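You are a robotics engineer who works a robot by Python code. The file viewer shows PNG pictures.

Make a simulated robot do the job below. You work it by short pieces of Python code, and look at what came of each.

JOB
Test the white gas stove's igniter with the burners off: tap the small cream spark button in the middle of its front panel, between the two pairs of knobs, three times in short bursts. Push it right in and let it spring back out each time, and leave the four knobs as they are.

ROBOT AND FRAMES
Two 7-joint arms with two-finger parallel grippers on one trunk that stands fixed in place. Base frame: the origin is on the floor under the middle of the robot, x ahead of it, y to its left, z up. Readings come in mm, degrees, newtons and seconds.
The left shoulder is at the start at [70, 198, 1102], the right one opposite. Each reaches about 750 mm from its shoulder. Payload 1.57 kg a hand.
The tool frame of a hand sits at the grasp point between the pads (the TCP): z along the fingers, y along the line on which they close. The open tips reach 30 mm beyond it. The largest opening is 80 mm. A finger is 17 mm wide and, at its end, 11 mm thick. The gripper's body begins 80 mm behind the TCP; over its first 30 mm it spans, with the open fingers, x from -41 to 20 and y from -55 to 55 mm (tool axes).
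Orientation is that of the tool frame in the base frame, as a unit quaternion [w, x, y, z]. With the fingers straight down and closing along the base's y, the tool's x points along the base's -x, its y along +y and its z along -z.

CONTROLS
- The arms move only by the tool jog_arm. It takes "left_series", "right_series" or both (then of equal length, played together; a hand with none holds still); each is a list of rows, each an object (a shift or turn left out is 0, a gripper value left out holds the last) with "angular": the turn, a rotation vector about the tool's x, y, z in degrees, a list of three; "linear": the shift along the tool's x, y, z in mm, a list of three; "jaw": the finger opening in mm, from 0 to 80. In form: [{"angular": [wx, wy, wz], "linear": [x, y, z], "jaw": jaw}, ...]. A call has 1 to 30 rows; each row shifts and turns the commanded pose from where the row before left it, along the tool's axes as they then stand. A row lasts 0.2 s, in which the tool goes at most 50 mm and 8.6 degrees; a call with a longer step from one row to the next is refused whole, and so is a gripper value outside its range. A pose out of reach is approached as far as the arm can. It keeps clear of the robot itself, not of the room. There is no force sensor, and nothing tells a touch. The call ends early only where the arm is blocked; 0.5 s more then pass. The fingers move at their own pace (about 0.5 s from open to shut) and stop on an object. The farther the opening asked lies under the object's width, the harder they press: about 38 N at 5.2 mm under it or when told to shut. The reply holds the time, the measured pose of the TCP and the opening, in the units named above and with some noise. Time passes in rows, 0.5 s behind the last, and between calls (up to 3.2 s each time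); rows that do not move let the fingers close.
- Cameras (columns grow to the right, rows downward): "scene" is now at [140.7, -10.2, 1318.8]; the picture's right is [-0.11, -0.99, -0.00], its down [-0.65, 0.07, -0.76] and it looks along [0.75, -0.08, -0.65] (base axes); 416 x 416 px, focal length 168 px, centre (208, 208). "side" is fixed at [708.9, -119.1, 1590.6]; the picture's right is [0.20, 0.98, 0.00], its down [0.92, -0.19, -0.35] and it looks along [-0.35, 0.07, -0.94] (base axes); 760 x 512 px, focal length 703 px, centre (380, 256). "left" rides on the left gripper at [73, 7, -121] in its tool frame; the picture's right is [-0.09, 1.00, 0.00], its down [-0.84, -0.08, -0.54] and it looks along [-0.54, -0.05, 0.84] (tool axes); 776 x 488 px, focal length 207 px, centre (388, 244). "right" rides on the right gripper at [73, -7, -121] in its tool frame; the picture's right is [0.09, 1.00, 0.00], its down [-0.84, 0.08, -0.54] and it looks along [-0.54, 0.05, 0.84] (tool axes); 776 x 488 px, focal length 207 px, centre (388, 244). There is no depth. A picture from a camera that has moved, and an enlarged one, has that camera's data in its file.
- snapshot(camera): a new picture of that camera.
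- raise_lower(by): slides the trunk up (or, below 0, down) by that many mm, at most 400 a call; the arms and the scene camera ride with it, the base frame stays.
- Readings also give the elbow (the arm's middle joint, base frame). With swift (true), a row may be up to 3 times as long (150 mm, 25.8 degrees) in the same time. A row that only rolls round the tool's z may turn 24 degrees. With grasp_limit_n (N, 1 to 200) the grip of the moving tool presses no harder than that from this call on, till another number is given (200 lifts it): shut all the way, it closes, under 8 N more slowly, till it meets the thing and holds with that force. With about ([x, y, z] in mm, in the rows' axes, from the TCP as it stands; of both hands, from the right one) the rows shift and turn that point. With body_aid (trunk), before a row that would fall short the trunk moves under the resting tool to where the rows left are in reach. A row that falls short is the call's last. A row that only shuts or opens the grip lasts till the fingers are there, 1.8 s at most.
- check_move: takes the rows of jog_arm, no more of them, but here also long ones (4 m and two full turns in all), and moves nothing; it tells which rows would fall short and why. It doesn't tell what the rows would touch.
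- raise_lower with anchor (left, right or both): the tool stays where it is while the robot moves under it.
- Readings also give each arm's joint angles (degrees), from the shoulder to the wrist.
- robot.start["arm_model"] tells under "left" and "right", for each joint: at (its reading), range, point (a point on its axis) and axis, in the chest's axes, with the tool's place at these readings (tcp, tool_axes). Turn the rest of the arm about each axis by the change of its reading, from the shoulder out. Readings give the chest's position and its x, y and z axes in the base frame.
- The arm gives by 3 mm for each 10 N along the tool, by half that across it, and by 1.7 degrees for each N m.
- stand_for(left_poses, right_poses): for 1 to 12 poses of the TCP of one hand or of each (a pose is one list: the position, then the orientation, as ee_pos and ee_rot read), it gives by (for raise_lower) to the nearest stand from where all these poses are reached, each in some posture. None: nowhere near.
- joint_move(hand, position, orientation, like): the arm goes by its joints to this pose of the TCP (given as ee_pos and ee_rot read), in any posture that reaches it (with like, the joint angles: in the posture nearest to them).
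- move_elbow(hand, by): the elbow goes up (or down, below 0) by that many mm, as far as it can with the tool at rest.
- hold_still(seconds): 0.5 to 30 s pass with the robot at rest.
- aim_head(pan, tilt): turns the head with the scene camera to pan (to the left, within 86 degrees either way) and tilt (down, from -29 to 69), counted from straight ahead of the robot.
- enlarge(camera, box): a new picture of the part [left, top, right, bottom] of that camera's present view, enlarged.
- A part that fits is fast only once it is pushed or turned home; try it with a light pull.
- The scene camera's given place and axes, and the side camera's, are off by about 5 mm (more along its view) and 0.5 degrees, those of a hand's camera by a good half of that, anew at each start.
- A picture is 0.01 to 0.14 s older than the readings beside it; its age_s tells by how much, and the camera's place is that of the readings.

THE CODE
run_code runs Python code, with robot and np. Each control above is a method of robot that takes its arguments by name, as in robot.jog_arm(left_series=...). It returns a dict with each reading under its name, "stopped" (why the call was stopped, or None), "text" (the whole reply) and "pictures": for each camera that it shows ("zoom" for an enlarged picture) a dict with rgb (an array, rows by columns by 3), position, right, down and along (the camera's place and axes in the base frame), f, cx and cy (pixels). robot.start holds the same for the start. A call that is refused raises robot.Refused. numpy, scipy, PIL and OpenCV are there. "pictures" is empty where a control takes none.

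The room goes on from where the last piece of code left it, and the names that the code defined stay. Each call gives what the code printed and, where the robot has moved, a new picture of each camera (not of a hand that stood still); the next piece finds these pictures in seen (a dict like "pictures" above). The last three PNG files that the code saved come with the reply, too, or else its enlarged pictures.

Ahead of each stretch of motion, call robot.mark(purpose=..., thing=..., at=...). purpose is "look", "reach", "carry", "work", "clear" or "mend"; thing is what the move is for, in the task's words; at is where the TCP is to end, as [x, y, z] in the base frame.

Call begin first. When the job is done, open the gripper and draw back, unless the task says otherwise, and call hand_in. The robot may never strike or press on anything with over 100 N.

Request:
begin()

```text
The code runs in /workdir/runs/start0.
time: 0.0
left_ee_pos: [514.6, 160.8, 983.2]
left_ee_rot: [0.0, -0.001, 1.0, 0.001]
left_grip_width: 80.3
left_joint angles: [79.7, 33.9, -58.8, 91.6, 81.1, -115.3, 53.3]
left_elbow: [290.9, 318.1, 1076.2]
right_ee_pos: [458.2, -287.9, 1025.2]
right_ee_rot: [0.0, 0.0, 1.0, 0.0]
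right_grip_width: 80.0
right_joint angles: [-28.5, 130.0, 38.2, 102.4, 124.1, -85.3, 33.7]
right_elbow: [171.1, -377.6, 1241.2]
trunk travel left (down, up): [-675.0, 265.0]
chest position: [3.5, -0.1, 1100.5]
chest axes: [[1.0, 0.0004, -0.0029], [-0.0004, 1.0, 0.0004], [0.0029, -0.0004, 1.0]]
head pan, tilt: [-6.4, 40.5]
at 0 s; pictures: scene, right, left, side
```

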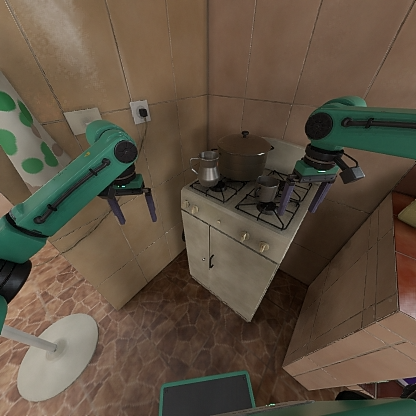

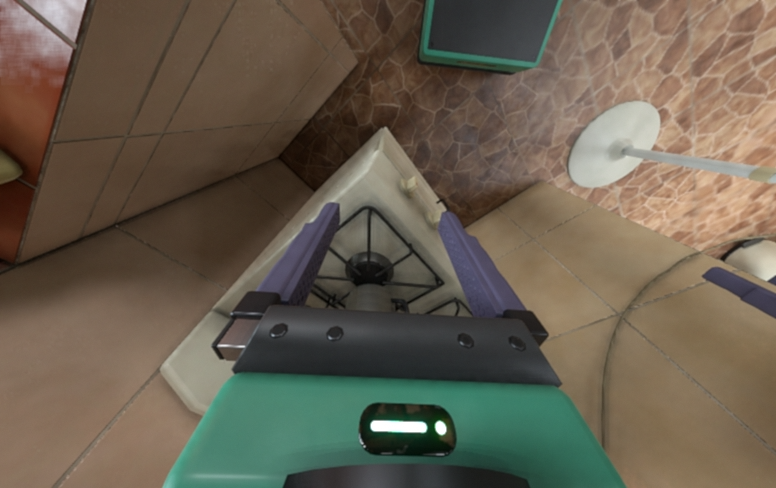

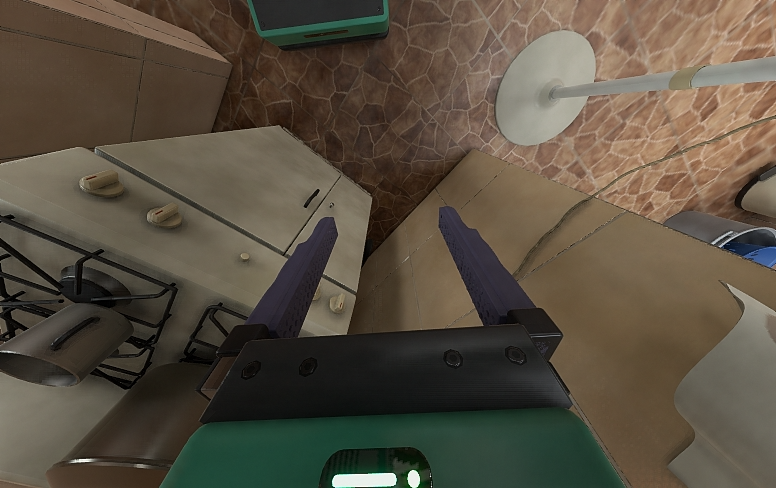

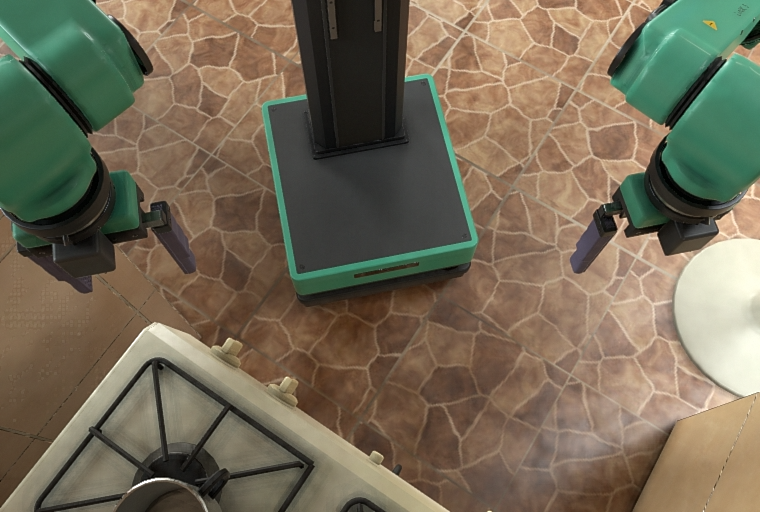

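```python
import numpy as np, json
from PIL import Image
print(robot.start.keys())
print(robot.start["arm_model"])
for k,v in robot.start["pictures"].items():
    print(k,{a:(np.round(b,4).tolist() if a!='rgb' else b.shape) for a,b in v.items()})
z1=robot.enlarge(camera="scene",box=[170,170,290,290])
z2=robot.enlarge(camera="side",box=[320,400,440,512])
z3=robot.enlarge(camera="left",box=[190,210,300,310])
for n,z in (('z1',z1),('z2',z2),('z3',z3)):
    v=z['pictures']['zoom']
    print(n,{a:(np.round(b,4).tolist() if a!='rgb' else b.shape) for a,b in v.items()})
```

```text
dict_keys(['stopped', 'text', 'time', 'left_ee_pos', 'left_ee_rot', 'left_grip_width', 'left_joint angles', 'left_elbow', 'right_ee_pos', 'right_ee_rot', 'right_grip_width', 'right_joint angles', 'right_elbow', 'trunk travel left (down, up)', 'chest position', 'chest axes', 'head pan, tilt', 'pictures', 'arm_model'])
{'left': {'at': [79.71, 33.93, -58.83, 91.58, 81.14, -115.3, 53.28], 'range': [[-66.0, 170.0], [-23.0, 147.0], [-147.0, 147.0], [2.0, 144.0], [-164.0, 164.0], [-115.0, 115.0], [-172.0, 172.0]], 'point': [[66.8, 134.0, 0.4], [66.8, 198.8, 0.4], [128.0, 240.6, -10.5], [286.5, 318.5, -24.3], [358.7, 267.3, 11.2], [509.2, 161.1, 94.8], [509.5, 161.2, 39.8]], 'axis': [[0.0, -1.0, 0.0004], [0.1758, 0.0004, 0.9844], [-0.8168, -0.5581, 0.1461], [0.134, -0.4299, -0.8929], [-0.5385, 0.7248, -0.4297], [-0.8013, -0.5982, -0.0048], [-0.0055, -0.0008, 1.0]], 'slides': [False, False, False, False, False, False, False], 'tcp': [510.3, 161.3, -115.2], 'tool_axes': [[-1.0, -0.0004, -0.0055], [-0.0004, 1.0, 0.0007], [0.0055, 0.0008, -1.0]]}, 'right': {'at': [-28.47, 129.97, 38.24, 102.38, 124.13, -85.34, 33.67], 'range': [[-66.0, 170.0], [-23.0, 147.0], [-147.0, 147.0], [2.0, 144.0], [-164.0, 164.0], [-115.0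, 115.0], [-172.0, 172.0]], 'point': [[66.8, -133.1, 0.6], [66.8, -197.9, 0.6], [89.7, -255.3, 43.0], [168.4, -378.3, 143.2], [257.8, -346.3, 151.8], [450.6, -286.9, 137.0], [450.9, -286.9, 82.0]], 'axis': [[0.0, -1.0, 0.0004], [-0.8804, 0.0002, 0.4742], [0.3046, -0.7662, 0.5658], [-0.2596, 0.5048, 0.8233], [0.8298, 0.5527, -0.0773], [0.5546, -0.8321, 0.0036], [0.0053, -0.0008, -1.0]], 'slides': [False, False, False, False, False, False, False], 'tcp': [451.7, -287.1, -73.0], 'tool_axes': [[-1.0, -0.0003, -0.0053], [-0.0003, 1.0, -0.0008], [0.0053, -0.0008, -1.0]]}}
scene {'position': [140.7, -10.2, 1318.8], 'right': [-0.1109, -0.9938, -0.0001], 'down': [-0.6471, 0.0723, -0.759], 'along': [0.7543, -0.0841, -0.6511], 'f': 168.1, 'cx': 208.0, 'cy': 208.0, 'age_s': 0.096, 'rgb': (416, 416, 3)}
right {'position': [383.8, -293.5, 1145.7], 'right': [-0.0931, 0.9957, 0.0004], 'down': [0.836, 0.0779, 0.5431], 'along': [0.5406, 0.0509, -0.8397], 'f': 206.7, 'cx': 388.0, 'cy': 244.0, 'age_s': 0.084, 'rgb': (488, 776, 3)}
left {'position': [442.4, 166.8, 1106.3], 'right': [0.0922, 0.9957, 0.0031], 'down': [0.8368, -0.0792, 0.5417], 'along': [0.5396, -0.0473, -0.8406], 'f': 206.7, 'cx': 388.0, 'cy': 244.0, 'age_s': 0.063, 'rgb': (488, 776, 3)}
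side {'position': [708.9, -119.1, 1590.6], 'right': [0.2034, 0.9791, 0.0], 'down': [0.9155, -0.1902, -0.3546], 'along': [-0.3472, 0.0721, -0.935], 'f': 703.4, 'cx': 380.0, 'cy': 256.0, 'age_s': 0.076, 'rgb': (512, 760, 3)}
z1 {'position': [140.7, -10.2, 1318.8], 'right': [-0.1109, -0.9938, -0.0001], 'down': [-0.6471, 0.0723, -0.759], 'along': [0.7543, -0.0841, -0.6511], 'f': 582.8, 'cx': 131.7, 'cy': 131.7, 'age_s': 0.096, 'rgb': (416, 416, 3)}
z2 {'position': [708.9, -119.1, 1590.6], 'right': [0.2034, 0.9791, 0.0], 'down': [0.9155, -0.1902, -0.3546], 'along': [-0.3472, 0.0721, -0.935], 'f': 3215.3, 'cx': 380.0, 'cy': -658.3, 'age_s': 0.076, 'rgb': (512, 760, 3)}
z3 {'position': [442.4, 166.8, 1106.3], 'right': [0.0922, 0.9957, 0.0031], 'down': [0.8368, -0.0792, 0.5417], 'along': [0.5396, -0.0473, -0.8406], 'f': 1008.6, 'cx': 1085.8, 'cy': 165.9, 'age_s': 0.063, 'rgb': (488, 776, 3)}
at 0 s; pictures: 002_zoom.png, 003_zoom.png, 004_zoom.png
```

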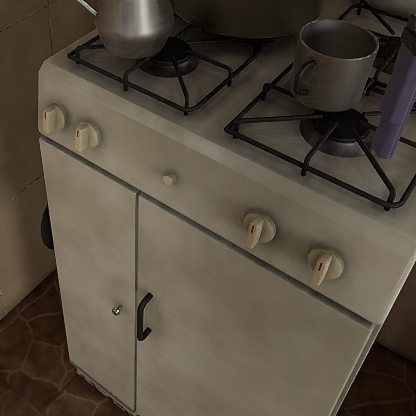

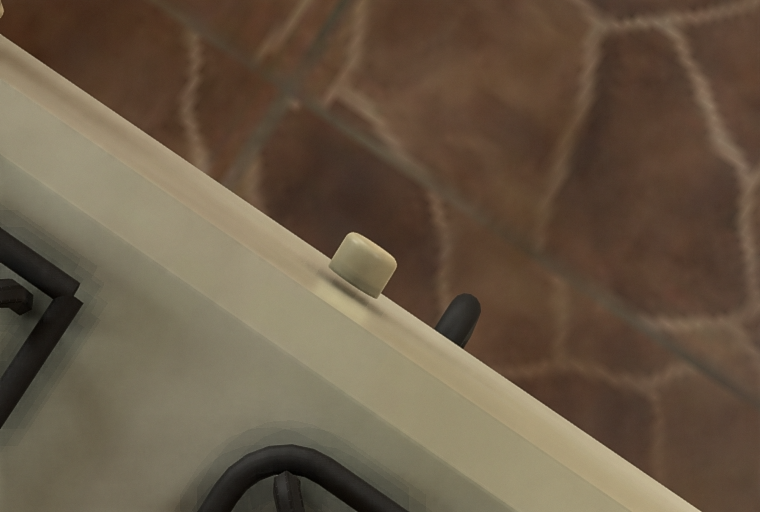

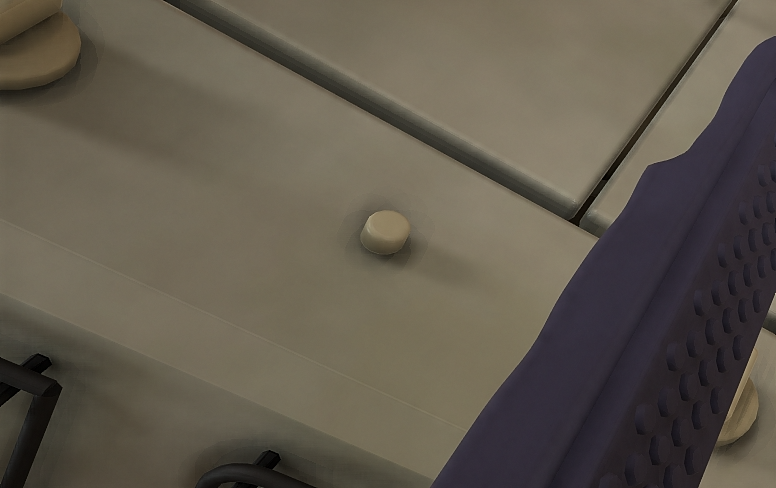

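```python
def ray(c,u,v):
    d=np.array(c['along'])+(u-c['cx'])/c['f']*np.array(c['right'])+(v-c['cy'])/c['f']*np.array(c['down'])
    return np.array(c['position'],float), d/np.linalg.norm(d)
def tri(rs):
    A=np.zeros((3,3));b=np.zeros(3)
    for o,d in rs:
        M=np.eye(3)-np.outer(d,d);A+=M;b+=M@o
    p=np.linalg.solve(A,b)
    return p,[round(float(np.linalg.norm(np.cross(p-o,d))),1) for o,d in rs]
def proj(c,p):
    q=np.array(p)-np.array(c['position'])
    z=q@np.array(c['along'])
    return np.array([c['cx']+c['f']*(q@np.array(c['right']))/z, c['cy']+c['f']*(q@np.array(c['down']))/z])
Z1,Z2,Z3=[z['pictures']['zoom'] for z in (z1,z2,z3)]
print(tri([ray(Z1,168,180),ray(Z2,372,250),ray(Z3,388,224)]))
print(tri([ray(Z1,168,180),ray(Z3,388,224)]))
print(tri([ray(Z2,372,250),ray(Z3,388,224)]))
z4=robot.enlarge(camera="side",box=[130,300,470,512])
z5=robot.enlarge(camera="left",box=[40,110,380,350])
z6=robot.enlarge(camera="scene",box=[175,190,295,310])
Z4,Z5,Z6=[z['pictures']['zoom'] for z in (z4,z5,z6)]
```

```text
(array([ 639.83724139, -109.26532203,  803.93043839]), [1.9, 2.7, 2.0])
(array([ 639.23979053, -110.58041879,  803.81866007]), [1.4, 1.4])
(array([ 639.52064915, -108.26406496,  803.41881481]), [2.1, 2.1])
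at 0 s; pictures: 005_zoom.png, 006_zoom.png, 007_zoom.png
```

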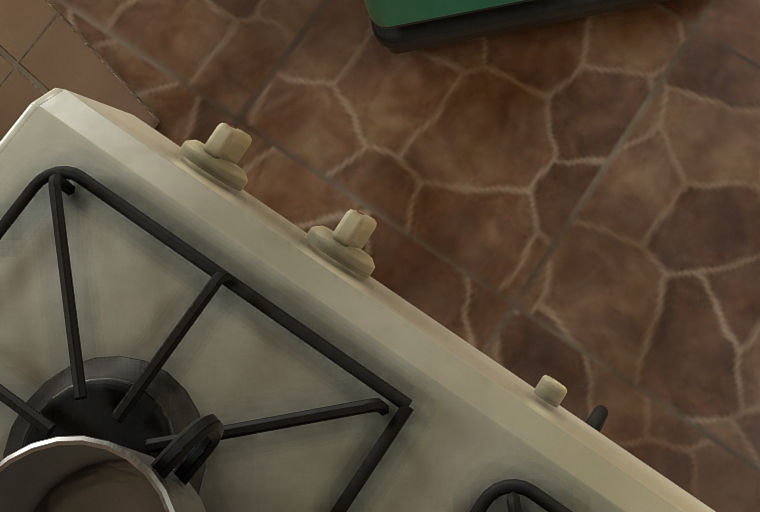

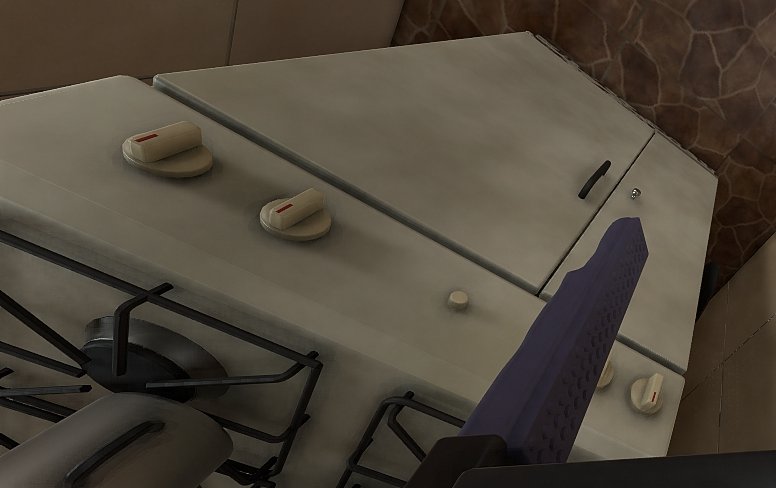

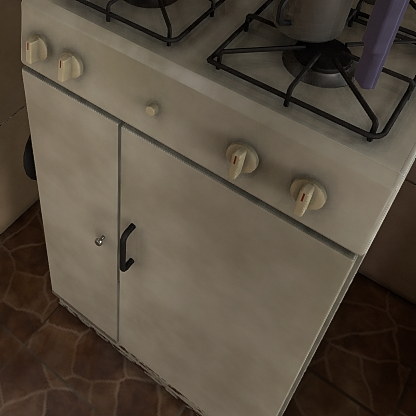

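```python
pts={
'red_rr':[ray(Z6,303,198),ray(Z5,146,138)],
'red_r':[ray(Z6,235,159),ray(Z5,283,208)],
'red_ll':[ray(Z6,29,48),ray(Z5,653,398)],
'gap_top':[ray(Z6,121,123),ray(Z5,538,295)],
'door_tr':[ray(Z6,357,258),ray(Z5,154,78)],
'door_tl':[ray(Z6,22,66),ray(Z5,686,373)],
'gap_bot':[ray(Z6,118,342),ray(Z5,655,131)],
'door_bl':[ray(Z6,52,291),ray(Z5,717,176)],
'lock':[ray(Z6,99,241),ray(Z5,635,193)],
}
P={}
for k,r in pts.items():
    P[k],e=tri(r);print(k,P[k].round(1),e)
for a,b in (('red_rr','red_ll'),('door_tr','door_tl'),('red_rr','red_r')):
    d=P[b]-P[a];print(a,b,np.linalg.norm(d),np.degrees(np.arctan2(d[1],d[0])),d[2])
# side-camera edge direction with constant z
def onz(c,u,v,z):
    o,d=ray(c,u,v);return o+d*(z-o[2])/d[2]
a=onz(Z2,0,35,775);b=onz(Z2,700,511,775);print(a,b,np.degrees(np.arctan2(*(b-a)[[1,0]])))
a=onz(Z2,0,155,845);b=onz(Z2,519,511,845);print(a,b,np.degrees(np.arctan2(*(b-a)[[1,0]])))
# door gap in left camera
a=onz(Z5,154,84,765);b=onz(Z5,686,375,765);print(a,b,np.degrees(np.arctan2(*(b-a)[[1,0]])))
z7=robot.enlarge(camera="side",box=[356,438,396,478])
z8=robot.enlarge(camera="left",box=[225,238,265,278])
z9=robot.enlarge(camera="scene",box=[204,207,234,237])
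Z7,Z8,Z9=[z['pictures']['zoom'] for z in (z7,z8,z9)]
```

```text
red_rr [ 482.4 -244.3  819. ] [1.0, 1.0]
red_r [ 539.2 -187.4  820.2] [1.7, 1.7]
red_ll [772.4  37.5 812.6] [1.3, 1.3]
gap_top [681.6 -79.6 743.7] [0.6, 0.6]
door_tr [ 451.3 -310.2  741.3] [2.5, 2.5]
door_tl [815.2  54.9 741.8] [0.8, 0.8]
gap_bot [678.3 -77.6  87.2] [0.0, 0.0]
door_bl [796.1  55.1 104.1] [0.7, 0.7]
lock [690.2 -45.2 449.7] [0.2, 0.2]
red_rr red_ll 404.42944815118636 44.185167577898866 -6.407578931972125
door_tr door_tl 515.583471315691 45.09119605239123 0.5251598163075641
red_rr red_r 80.3364313034901 45.06224581671178 1.1473637633354201
[ 568.72758181 -187.33953818  775.        ] [713.48469986 -42.15561454 775.        ] 45.084341773990204
[ 607.2746813  -185.84222765  845.        ] [705.06722759 -87.3842655  845.        ] 45.19426892089978
[ 452.89715549 -279.84081427  765.        ] [793.69789823  61.83157803 765.        ] 45.07317769917475
at 0 s; pictures: 008_zoom.png, 009_zoom.png, 010_zoom.png
```

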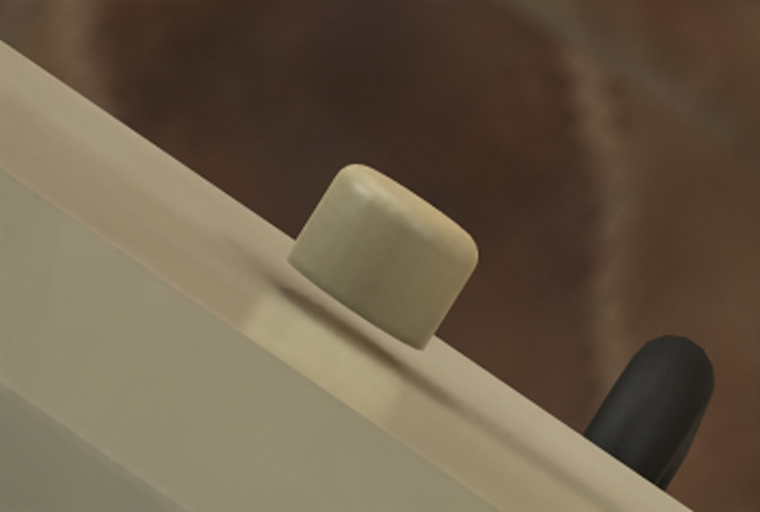

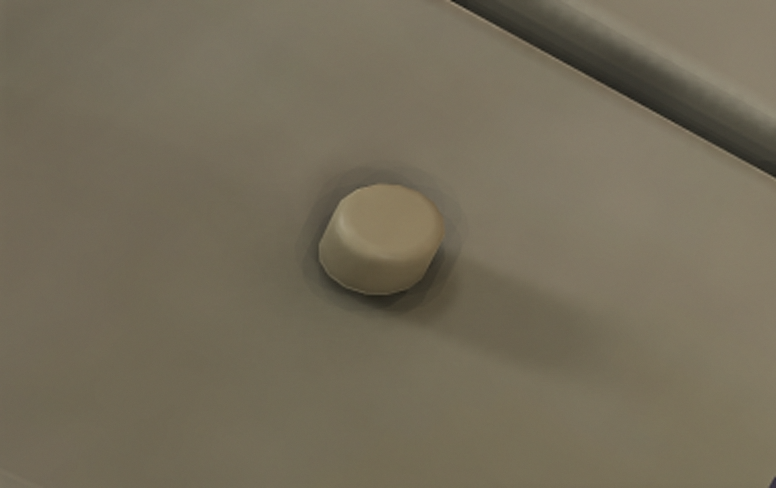

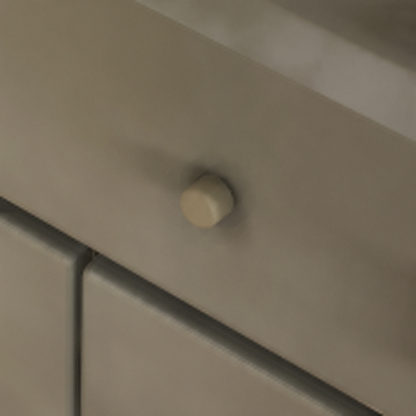

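```python
th=np.radians(45.1)
T=np.array([np.cos(th),np.sin(th),0]);N=np.array([-np.sin(th),np.cos(th),0]);U=np.array([0,0,1.])
def nz_line(c,u,v):
    o,d=ray(c,u,v);return np.array([o@N,o[2]]),np.array([d@N,d[2]])
def inter(a,b):
    s=np.linalg.solve(np.c_[a[1],-b[1]],b[0]-a[0]);return a[0]+s[0]*a[1]
for name,s,l in (('lower',[(0,42),(692,511)],[(165,0),(598,238)]),('upper',[(0,170),(500,511)],[(0,219),(467,430)]),('chamtop',[(0,380),(190,511)],[(0,293),(432,480)])):
    print(name,[inter(nz_line(Z7,*a),nz_line(Z3,*b)).round(1) for a in s for b in l])
B,e=tri([ray(Z7,417,207),ray(Z8,389,219),ray(Z9,200,207)]);print(B,e,B@N,B@T)
for nm,uv in (('faceL',(358,163)),('faceR',(479,250)),('baseL',(288,260)),('baseR',(424,350)),('shadow',(345,331))):
    p=onz(Z7,*uv,B[2]);print(nm,round(p@T,1),round(p@N,1))
```

```text
lower [array([-533.7,  752.5]), array([-533.8,  753.6]), array([-533.6,  752.5]), array([-533.7,  753.7])]
upper [array([-548.2,  853.3]), array([-548.2,  853.4]), array([-548.2,  853.3]), array([-548.2,  853.4])]
chamtop [array([-561.8,  866.3]), array([-561.9,  866.9]), array([-561.9,  866.3]), array([-561.9,  866.9])]
[ 639.49881951 -108.70566637  804.46233694] [2.8, 1.9, 2.1] -529.7147294976278 374.40348209624693
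faceL 371.0 -528.6
faceR 383.4 -529.0
baseL 370.4 -538.5
baseR 384.0 -538.3
shadow 377.6 -540.6
at 0 s; pictures: none, as the robot has not moved
```

```python
from scipy.spatial.transform import Rotation as Rot, Slerp
def q2R(q): return Rot.from_quat([q[1],q[2],q[3],q[0]])
def R2q(R): x,y,z,w=R.as_quat(); return [w,x,y,z]
lean=np.radians(8.2)
n=N*np.cos(lean)+U*np.sin(lean)
up=U*np.cos(lean)-N*np.sin(lean)
zt=-n; xt=-up; yt=np.cross(zt,xt)
Rg=Rot.from_matrix(np.c_[xt,yt,zt])
def rows_from(poses,jaws=None):
    rows=[]
    for i in range(1,len(poses)):
        (p0,R0),(p1,R1)=poses[i-1],poses[i]
        r={'linear':R0.inv().apply(p1-p0).round(3).tolist(),'angular':np.degrees((R0.inv()*R1).as_rotvec()).round(3).tolist()}
        if jaws is not None: r['jaw']=float(jaws[i-1])
        rows.append(r)
    return rows
def ease(k,ramp=3):
    w=np.array([min(1,(i+1)/(ramp+1),(k-i)/(ramp+1)) for i in range(k)]);return np.r_[0,np.cumsum(w)/w.sum()]
p0=np.array(robot.start['left_ee_pos']);R0=q2R(robot.start['left_ee_rot'])
print(np.degrees((R0.inv()*Rg).magnitude()))
pre=B+n*(30+35)
s=ease(16)
sl=Slerp([0,1],Rot.concatenate([R0,Rg]))
ctrl=pre+n*70
poses=[((1-t)**2*p0+2*t*(1-t)*ctrl+t*t*pre,sl(min(1,t))) for t in s]
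rows=rows_from(poses,np.clip(80*(1-s[1:]/0.7),0,80).round(0))
print(max(np.linalg.norm(r['linear']) for r in rows),max(np.linalg.norm(r['angular']) for r in rows),pre,R2q(Rg))
print(robot.check_move(left_series=rows+[{'linear':[0,0,45]}])['text'])
```

```text
91.46161968909036
32.266890445160655 7.035584268559364 [593.92745375 -63.29309769 813.73321763] [np.float64(0.6051200600424748), np.float64(0.2886430928608886), np.float64(0.6985697043219499), np.float64(-0.2500304903035549)]
every row is in reach
at 0 s; pictures: scene, side
```

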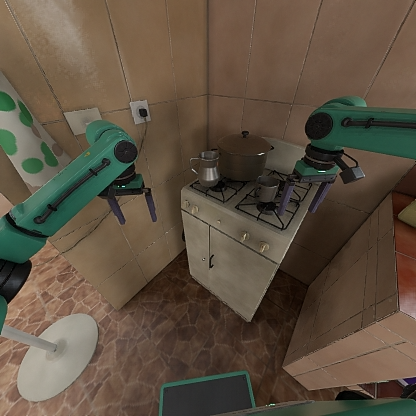

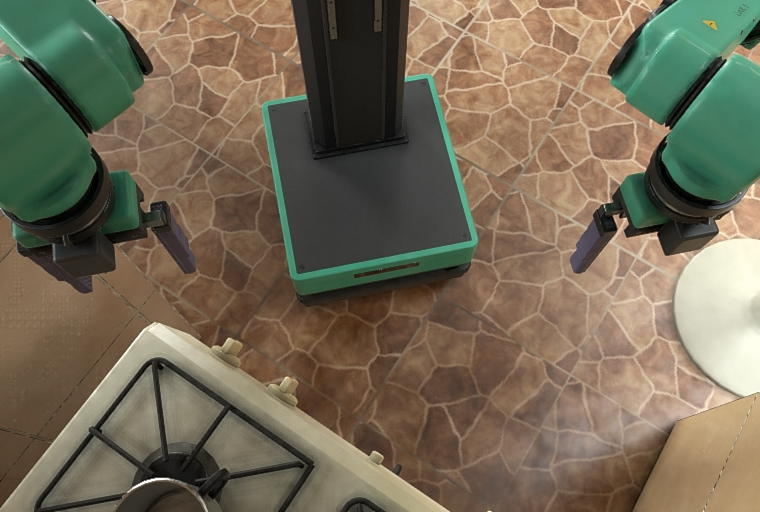

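```python
robot.mark(purpose="reach",thing="spark button",at=pre.round(1).tolist())
r=robot.jog_arm(left_series=rows)
print(r['text'], r['pictures'].keys())
```

```text
time: 4.3
left_ee_pos: [593.8, -62.1, 816.1]
left_ee_rot: [0.603, 0.29, 0.7, -0.249]
left_grip_width: 0.1
left_joint angles: [26.8, 12.5, -52.6, 68.5, -19.1, 5.3, 47.3]
left_elbow: [197.3, 231.2, 888.9]
right_ee_pos: [458.9, -288.3, 1025.2]
right_ee_rot: [0.0, 0.0, 1.0, 0.0]
right_grip_width: 80.0
right_joint angles: [-28.7, 130.1, 38.3, 102.1, 124.2, -85.4, 33.5]
right_elbow: [173.4, -378.3, 1244.2]
left joints allow a turn about the tool's z of: [250.0, -220.0]
trunk travel left (down, up): [-675.0, 265.0]
chest position: [3.1, -0.6, 1100.7]
chest axes: [[1.0, 0.0, -0.0026], [0.0, 1.0, 0.0008], [0.0026, -0.0008, 1.0]]
head pan, tilt: [-6.4, 40.5] dict_keys([])
at 4 s; pictures: scene, left, side
```

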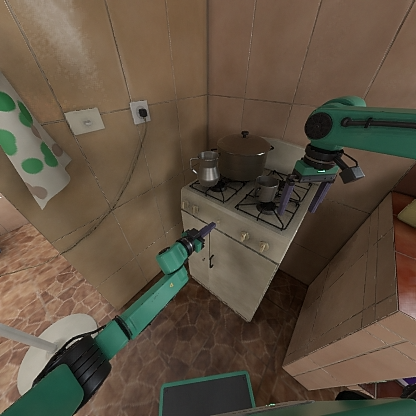

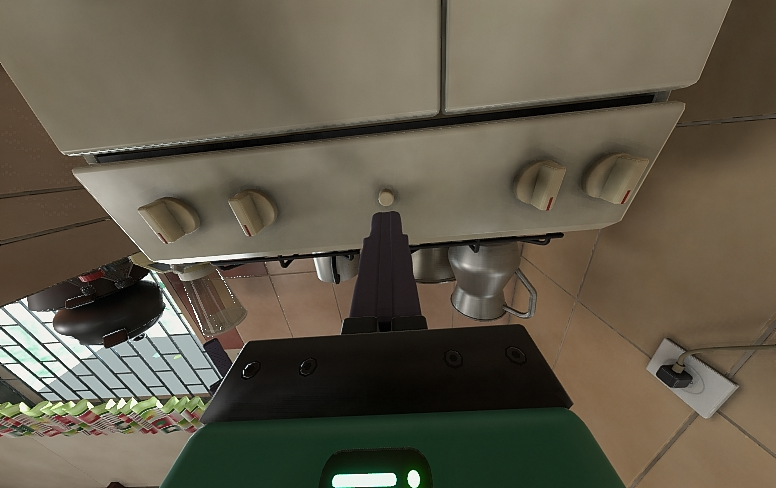

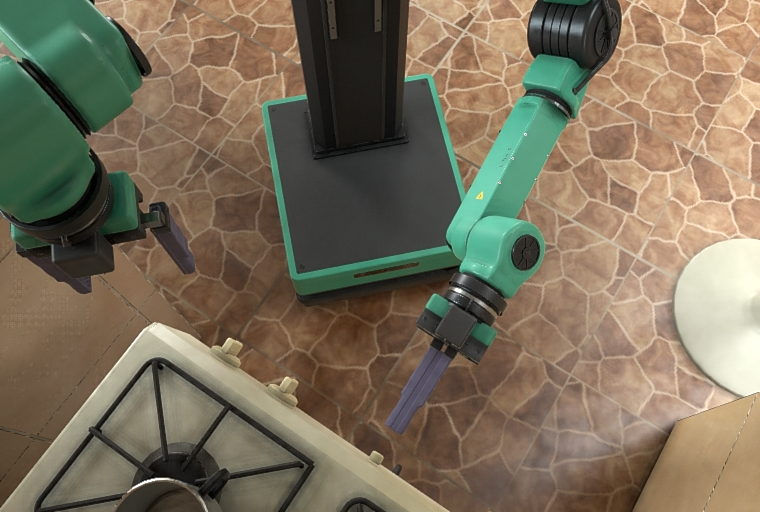

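```python
za=robot.enlarge(camera="side",box=[350,405,425,480])
zb=robot.enlarge(camera="left",box=[346,170,426,250])
zc=robot.enlarge(camera="scene",box=[190,205,240,255])
ZA,ZB,ZC=[z['pictures']['zoom'] for z in (za,zb,zc)]
for v in (ZA,ZB,ZC): print({a:(np.round(b,4).tolist() if a!='rgb' else b.shape) for a,b in v.items()})
print({k:v for k,v in zb.items() if k!='pictures'})
pc=np.array(r['left_ee_pos']);Rc=q2R(r['left_ee_rot'])
tip=pc+Rc.apply([0,0,30])
for v in (ZA,ZB,ZC): print(proj(v,B).round(1),proj(v,tip).round(1))
```

```text
{'position': [708.9, -119.1, 1590.6], 'right': [0.2034, 0.9791, 0.0], 'down': [0.9155, -0.1902, -0.3546], 'along': [-0.3472, 0.0721, -0.935], 'f': 4801.6, 'cx': 328.8, 'cy': -1017.2, 'age_s': 0.08, 'rgb': (512, 760, 3)}
{'position': [505.5, 33.6, 760.5], 'right': [0.7134, 0.6946, 0.0921], 'down': [-0.3465, 0.2354, 0.908], 'along': [0.609, -0.6797, 0.4087], 'f': 1260.7, 'cx': 400.2, 'cy': 451.4, 'age_s': 0.067, 'rgb': (488, 776, 3)}
{'position': [140.3, -10.8, 1318.9], 'right': [-0.1113, -0.9938, -0.0005], 'down': [-0.6469, 0.0729, -0.7591], 'along': [0.7544, -0.0842, -0.6509], 'f': 1398.7, 'cx': 149.8, 'cy': 25.0, 'age_s': 0.067, 'rgb': (416, 416, 3)}
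{'stopped': None, 'text': '6.10 times; it has an f, cx and cy of its own', '6.10 times; it has an f, cx and cy of its own': ''}
[303.9 330.3] [430.4 134.9]
[405.3 194.4] [412.7 308.6]
[231.4 142.5] [188.6 171.8]
at 4 s; pictures: 015_zoom.png, 016_zoom.png, 017_zoom.png
```

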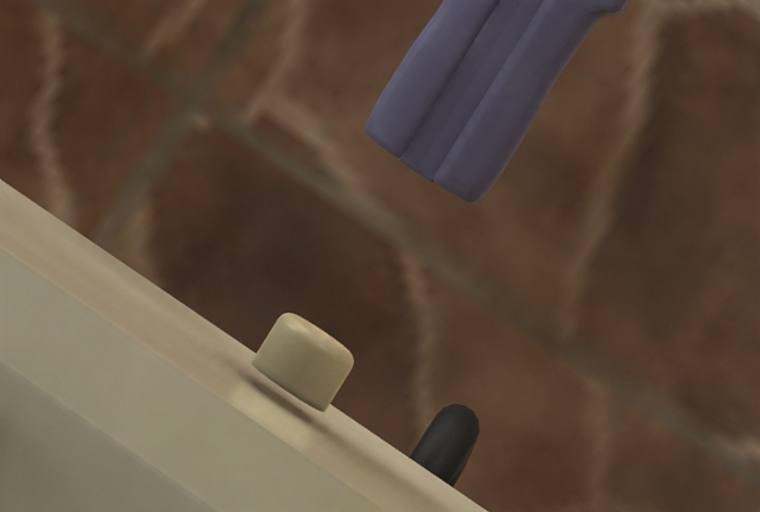

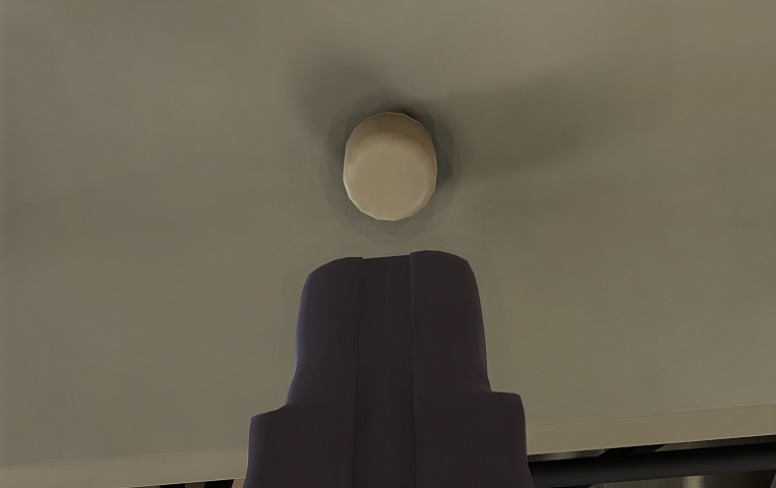

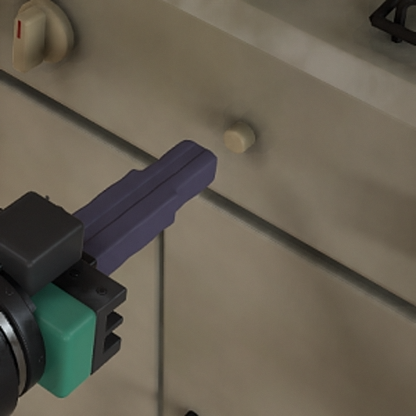

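```python
def tool(p): return Rc.inv().apply(np.array(p)-pc)
def tray(c,u,v):
    o,d=ray(c,u,v);return tool(o),Rc.inv().apply(d)
def atx(rr,x): o,d=rr;return o+d*(x-o[0])/d[0]
print('hand cam tip edge',[atx(tray(ZB,387,255),x).round(1) for x in (5,6,7,8.5)])
print('hand cam button',[atx(tray(ZB,390,178),x).round(1) for x in (-2,0,2,4)])
print('side tip edge',[atx(tray(ZA,417,171),x).round(1) for x in (-8.5,-6,0,6)])
print('side tip corners',atx(tray(ZA,366,130),-6).round(1),atx(tray(ZA,472,202),-6).round(1))
print('side button',[atx(tray(ZA,322,335),x).round(1) for x in (-2,0,2,4)])
print('side button base',[atx(tray(ZA,*uv),2).round(1) for uv in ((252,363),(325,411),(283,425))])
print('scene button',[atx(tray(ZC,235,141),x).round(1) for x in (-2,0,2,4)])
print('scene tip top',[atx(tray(ZC,203,147),x).round(1) for x in (-8.5,-6,0)])
L0=[ray(Z8,389,219)]
for nm,rs in (('hand+hand',L0+[ray(ZB,390,178)]),('hand+side',[ray(ZB,390,178),ray(ZA,322,335)]),('hand+scene',[ray(ZB,390,178),ray(ZC,235,141)]),('all',L0+[ray(ZB,390,178),ray(ZA,322,335),ray(ZC,235,141)])):
    p,e=tri(rs);print(nm,p.round(1),tool(p).round(1),e)
print('tip top side+scene',tool(tri([ray(ZA,417,171),ray(ZC,203,147)])[0]).round(1))
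print('button side+scene',tool(tri([ray(ZA,322,335),ray(ZC,235,141)])[0]).round(1))
```

```text
hand cam tip edge [array([ 5. , -3. , 36.6]), array([ 6. , -2.9, 34.4]), array([ 7. , -2.8, 32.1]), array([ 8.5, -2.6, 28.7])]
hand cam button [array([-2. , -3.6, 84.2]), array([ 0. , -3.4, 78.8]), array([ 2. , -3.1, 73.4]), array([ 4. , -2.9, 68.1])]
side tip edge [array([-8.5,  1.6, 35.5]), array([-6. ,  1.5, 35.6]), array([ 0. ,  1.2, 35.9]), array([ 6. ,  0.9, 36.1])]
side tip corners [-6.  -8.7 34.7] [-6.  11.3 34.9]
side button [array([-2. ,  2.3, 65. ]), array([ 0. ,  2.2, 65.2]), array([ 2. ,  2.1, 65.3]), array([ 4. ,  2. , 65.5])]
side button base [array([ 2. , -4.9, 75. ]), array([ 2. ,  8.7, 74.8]), array([ 2. ,  4.3, 80.2])]
scene button [array([-2. , -3.7, 64.4]), array([-0. , -2.5, 66.6]), array([ 2. , -1.2, 68.9]), array([ 4. ,  0.1, 71.1])]
scene tip top [array([-8.5,  0.9, 41.8]), array([-6. ,  2.5, 44.5]), array([ 0. ,  6.5, 50.9])]
hand+hand [ 638.9 -111.   802. ] [ 4.1 -2.8 67.9] [0.1, 0.1]
hand+side [ 638.8 -107.6  801.3] [ 5.1 -0.4 65.4] [2.3, 2.3]
hand+scene [ 640.8 -111.7  802.9] [ 2.9 -2.  69.5] [1.1, 1.1]
all [ 639.5 -109.4  803. ] [ 3.2 -1.2 67. ] [1.3, 2.0, 3.5, 2.2]
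tip top side+scene [-12.2   0.1  36.5]
button side+scene [ 1.3  0.1 66.6]
at 4 s; pictures: none, as the robot has not moved
```

```python
d=np.array([6.0,0.3,23.0])
robot.mark(purpose="reach",thing="spark button",at=(pc+Rc.apply(d)).round(1).tolist())
r2=robot.jog_arm(left_series=[{'linear':(d*w).tolist()} for w in (0.35,0.4,0.25)])
print(r2['text'])
print(tool(r2['left_ee_pos']))
za=robot.enlarge(camera="side",box=[350,425,410,485])
zb=robot.enlarge(camera="left",box=[346,170,426,250])
zc=robot.enlarge(camera="scene",box=[198,208,233,243])
ZA2,ZB2,ZC2=[z['pictures']['zoom'] for z in (za,zb,zc)]
```

```text
time: 5.4
left_ee_pos: [609.4, -80.3, 806.6]
left_ee_rot: [0.604, 0.291, 0.699, -0.25]
left_grip_width: 0.1
left_joint angles: [29.9, 6.3, -51.7, 59.0, -17.9, 8.3, 44.2]
left_elbow: [209.5, 204.2, 893.7]
right_ee_pos: [457.4, -288.3, 1025.1]
right_ee_rot: [0.0, 0.0, 1.0, 0.0]
right_grip_width: 80.0
right_joint angles: [-28.5, 130.0, 38.3, 102.3, 124.2, -85.4, 33.6]
right_elbow: [171.8, -380.3, 1242.7]
left joints allow a turn about the tool's z of: [240.0, -230.0]
trunk travel left (down, up): [-675.0, 265.0]
chest position: [2.7, -0.3, 1100.6]
chest axes: [[1.0, 0.0, -0.0026], [0.0, 1.0, 0.001], [0.0026, -0.001, 1.0]]
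head pan, tilt: [-6.4, 40.5]
[ 5.84278001 -1.86983145 25.04427384]
at 5 s; pictures: scene, left, side, 019_zoom.png, 020_zoom.png, 021_zoom.png
```

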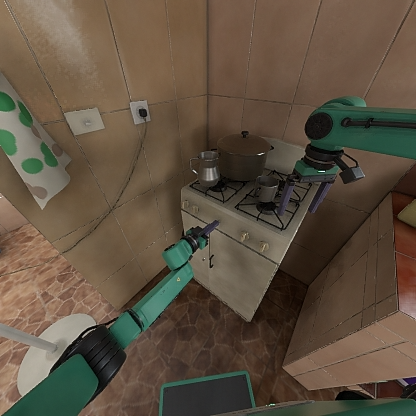

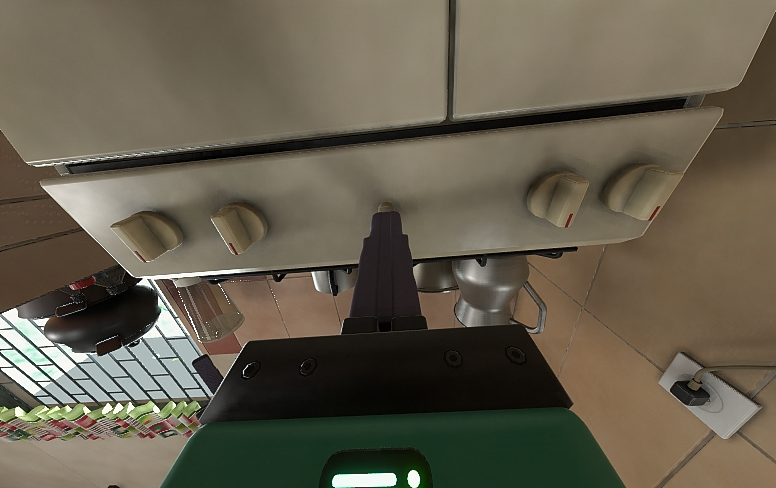

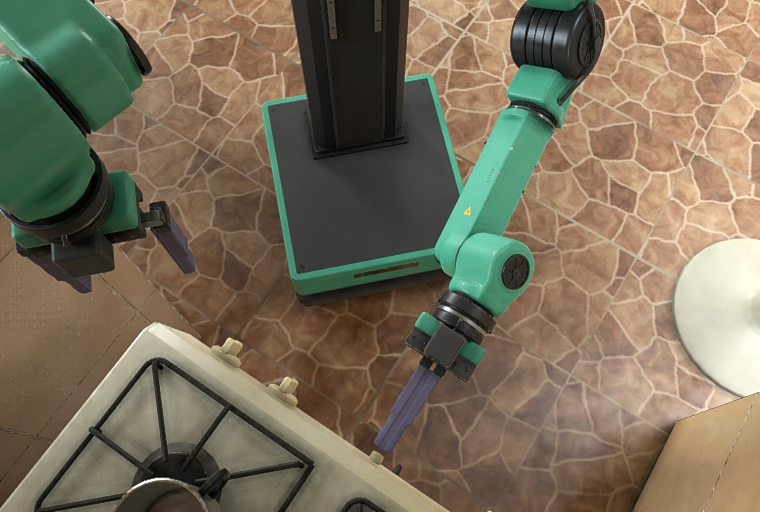

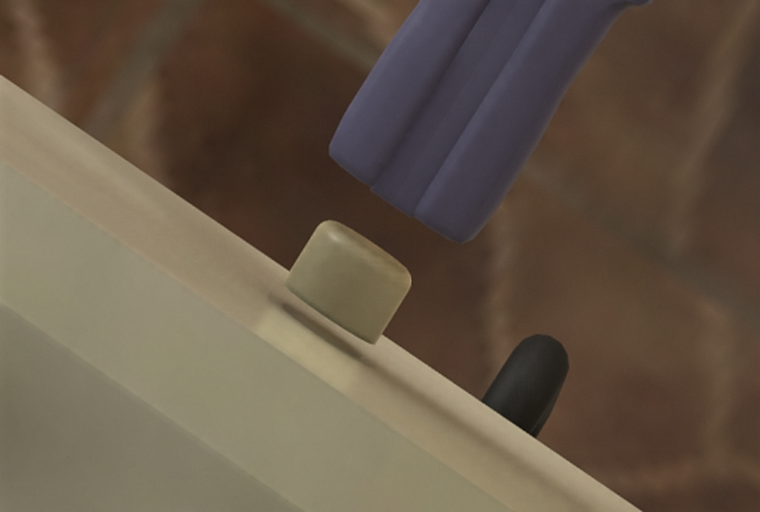

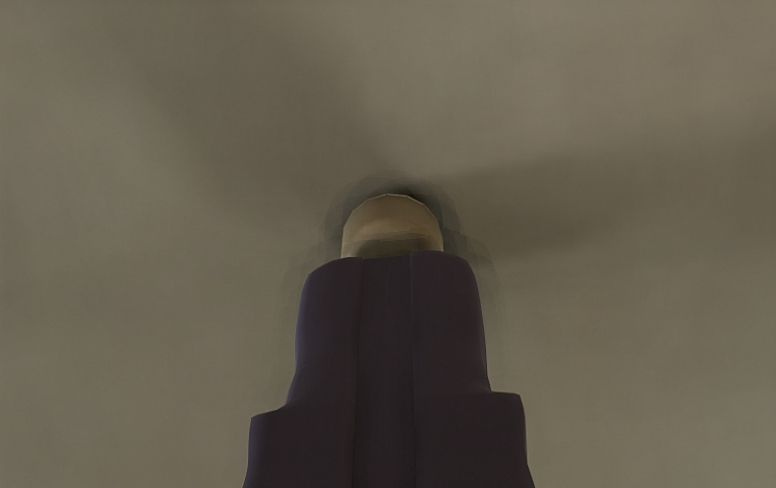

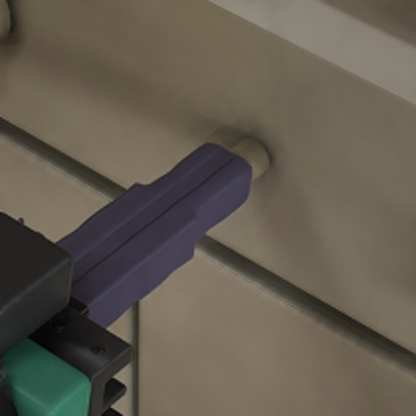

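```python
ph=np.array(r2['left_ee_pos']);Rh=q2R(r2['left_ee_rot'])
def rel(rr): return Rh.inv().apply(np.array(rr['left_ee_pos'])-ph).round(1)
robot.mark(purpose="work",thing="spark button",at=(ph+Rh.apply([0,0,14.5])).round(1).tolist())
a=robot.jog_arm(left_series=[{'linear':[0,0,7.5]},{'linear':[0,0,7.0]}])
zp=robot.enlarge(camera="side",box=[350,425,410,485])
b=robot.jog_arm(left_series=[{'linear':[0,0,-14.5]}])
zr=robot.enlarge(camera="side",box=[350,425,410,485])
print(a['time'],a['stopped'],rel(a),a['left_grip_width']);print(b['time'],b['stopped'],rel(b))
```

```text
6.1 None [ 1.1  1.3 10.9] 0.1
6.8 None [ 2.1  0.7 -1.8]
at 7 s; pictures: scene, side, 024_zoom.png, 026_zoom.png
```

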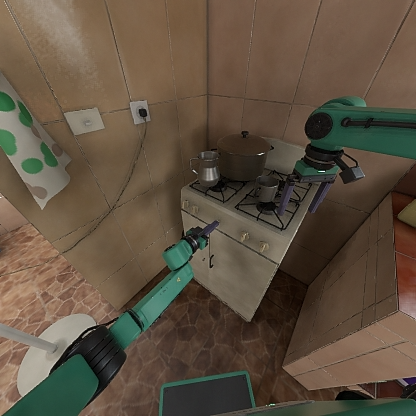

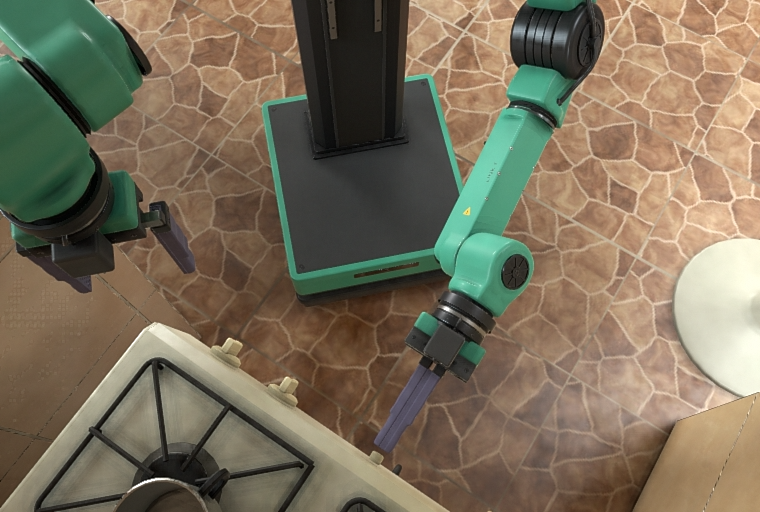

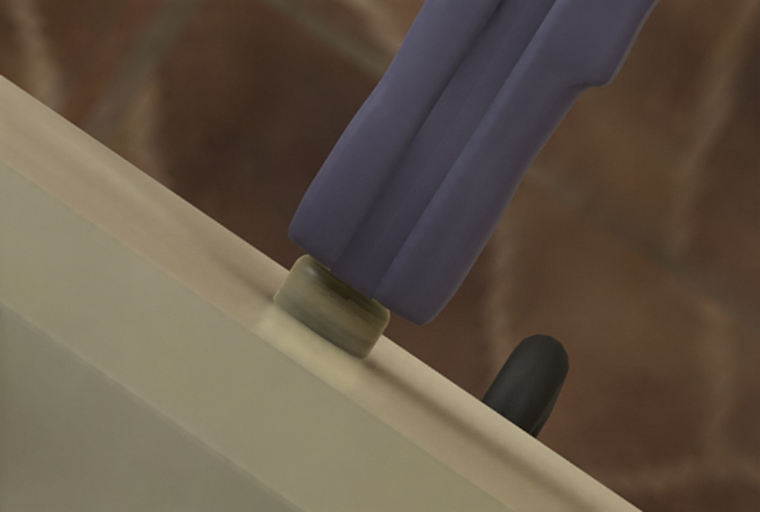

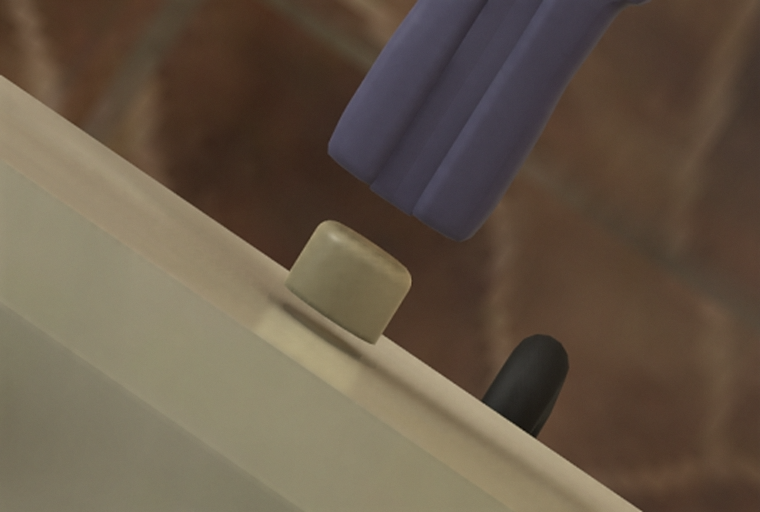

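```python
robot.mark(purpose="work",thing="spark button",at=(ph+Rh.apply([0,0,17.5])).round(1).tolist())
a2=robot.jog_arm(left_series=[{'linear':[0,0,9.5]},{'linear':[0,0,8.0]}])
zp2=robot.enlarge(camera="side",box=[350,425,410,485])
b2=robot.jog_arm(left_series=[{'linear':[0,0,-17.5]}])
zr2=robot.enlarge(camera="side",box=[350,425,410,485])
print(a2['time'],a2['stopped'],rel(a2),a2['left_grip_width']);print(b2['time'],b2['stopped'],rel(b2))
ims=[z['pictures']['zoom']['rgb'][170:400,240:470] for z in (zr,zp,zp2,zr2)]
print([z['pictures']['zoom']['age_s'] for z in (zr,zp,zp2,zr2)])
Image.fromarray(np.vstack([np.hstack(ims[:2]),np.hstack(ims[2:])]).astype(np.uint8)).resize((920,920),Image.LANCZOS).save('cmp.png')
```

```text
7.7 None [ 0.2  0.7 10.7] 0.1
8.4 None [ 1.7 -0.  -0. ]
[0.075, 0.091, 0.076, 0.093]
at 8 s; pictures: scene, side, cmp.png
```

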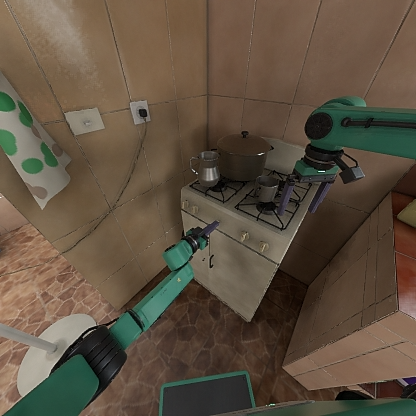

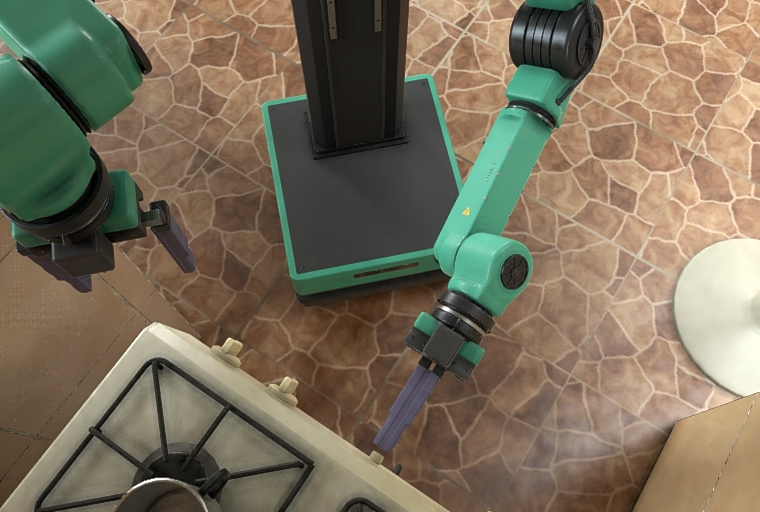

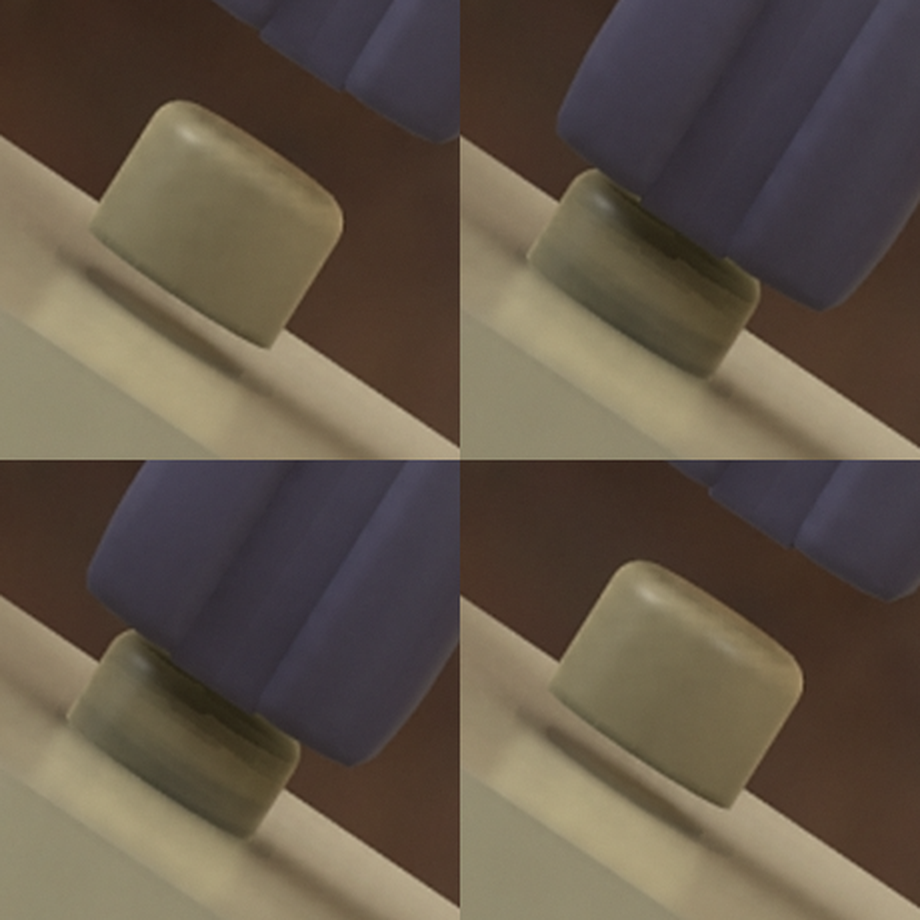

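```python
robot.mark(purpose="work",thing="spark button",at=(ph+Rh.apply([0,0,16])).round(1).tolist())
a3=robot.jog_arm(left_series=[{'linear':[0,0,8.5]},{'linear':[0,0,7.5]}])
zp3=robot.enlarge(camera="side",box=[350,425,410,485])
robot.mark(purpose="clear",thing="spark button",at=(ph+Rh.apply([0,0,16-135])).round(1).tolist())
b3=robot.jog_arm(left_series=[{'linear':[0,0,-16]},{'linear':[0,0,-25]},{'linear':[0,0,-30],'jaw':40},{'linear':[0,0,-30],'jaw':80},{'linear':[0,0,-22]},{'linear':[0,0,-12]}])
zr3=robot.enlarge(camera="side",box=[350,425,410,485])
print(a3['time'],a3['stopped'],rel(a3));print(b3['text'])
ims=[z['pictures']['zoom']['rgb'][170:400,240:470] for z in (zp3,zr3)]
Image.fromarray(np.hstack(ims).astype(np.uint8)).resize((920,460),Image.LANCZOS).save('cmp3.png')
e1=robot.enlarge(camera="scene",box=[170,170,290,290])['pictures']['zoom']['rgb']
Image.fromarray(np.hstack([Z1['rgb'],e1]).astype(np.uint8)).resize((1248,624),Image.LANCZOS).save('knobs.png')
```

```text
9.3 None [ 2.1 -0.1 11. ]
time: 10.9
left_ee_pos: [525.3, 4.0, 823.8]
left_ee_rot: [0.605, 0.288, 0.699, -0.251]
left_grip_width: 79.9
left_joint angles: [11.5, 30.3, -47.5, 93.6, -20.8, 3.1, 49.8]
left_elbow: [131.2, 305.8, 884.3]
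right_ee_pos: [458.1, -288.6, 1025.4]
right_ee_rot: [0.0, 0.0, 1.0, 0.0]
right_grip_width: 80.0
right_joint angles: [-28.7, 130.1, 38.3, 102.1, 124.2, -85.4, 33.5]
right_elbow: [173.1, -381.2, 1245.3]
left joints allow a turn about the tool's z of: [260.0, -230.0]
trunk travel left (down, up): [-675.0, 265.0]
chest position: [1.8, -0.2, 1102.0]
chest axes: [[1.0, 0.0, -0.002], [0.0, 1.0, 0.0004], [0.002, -0.0004, 1.0]]
head pan, tilt: [-6.4, 40.5]
at 11 s; pictures: scene, left, side, cmp3.png, knobs.png
```

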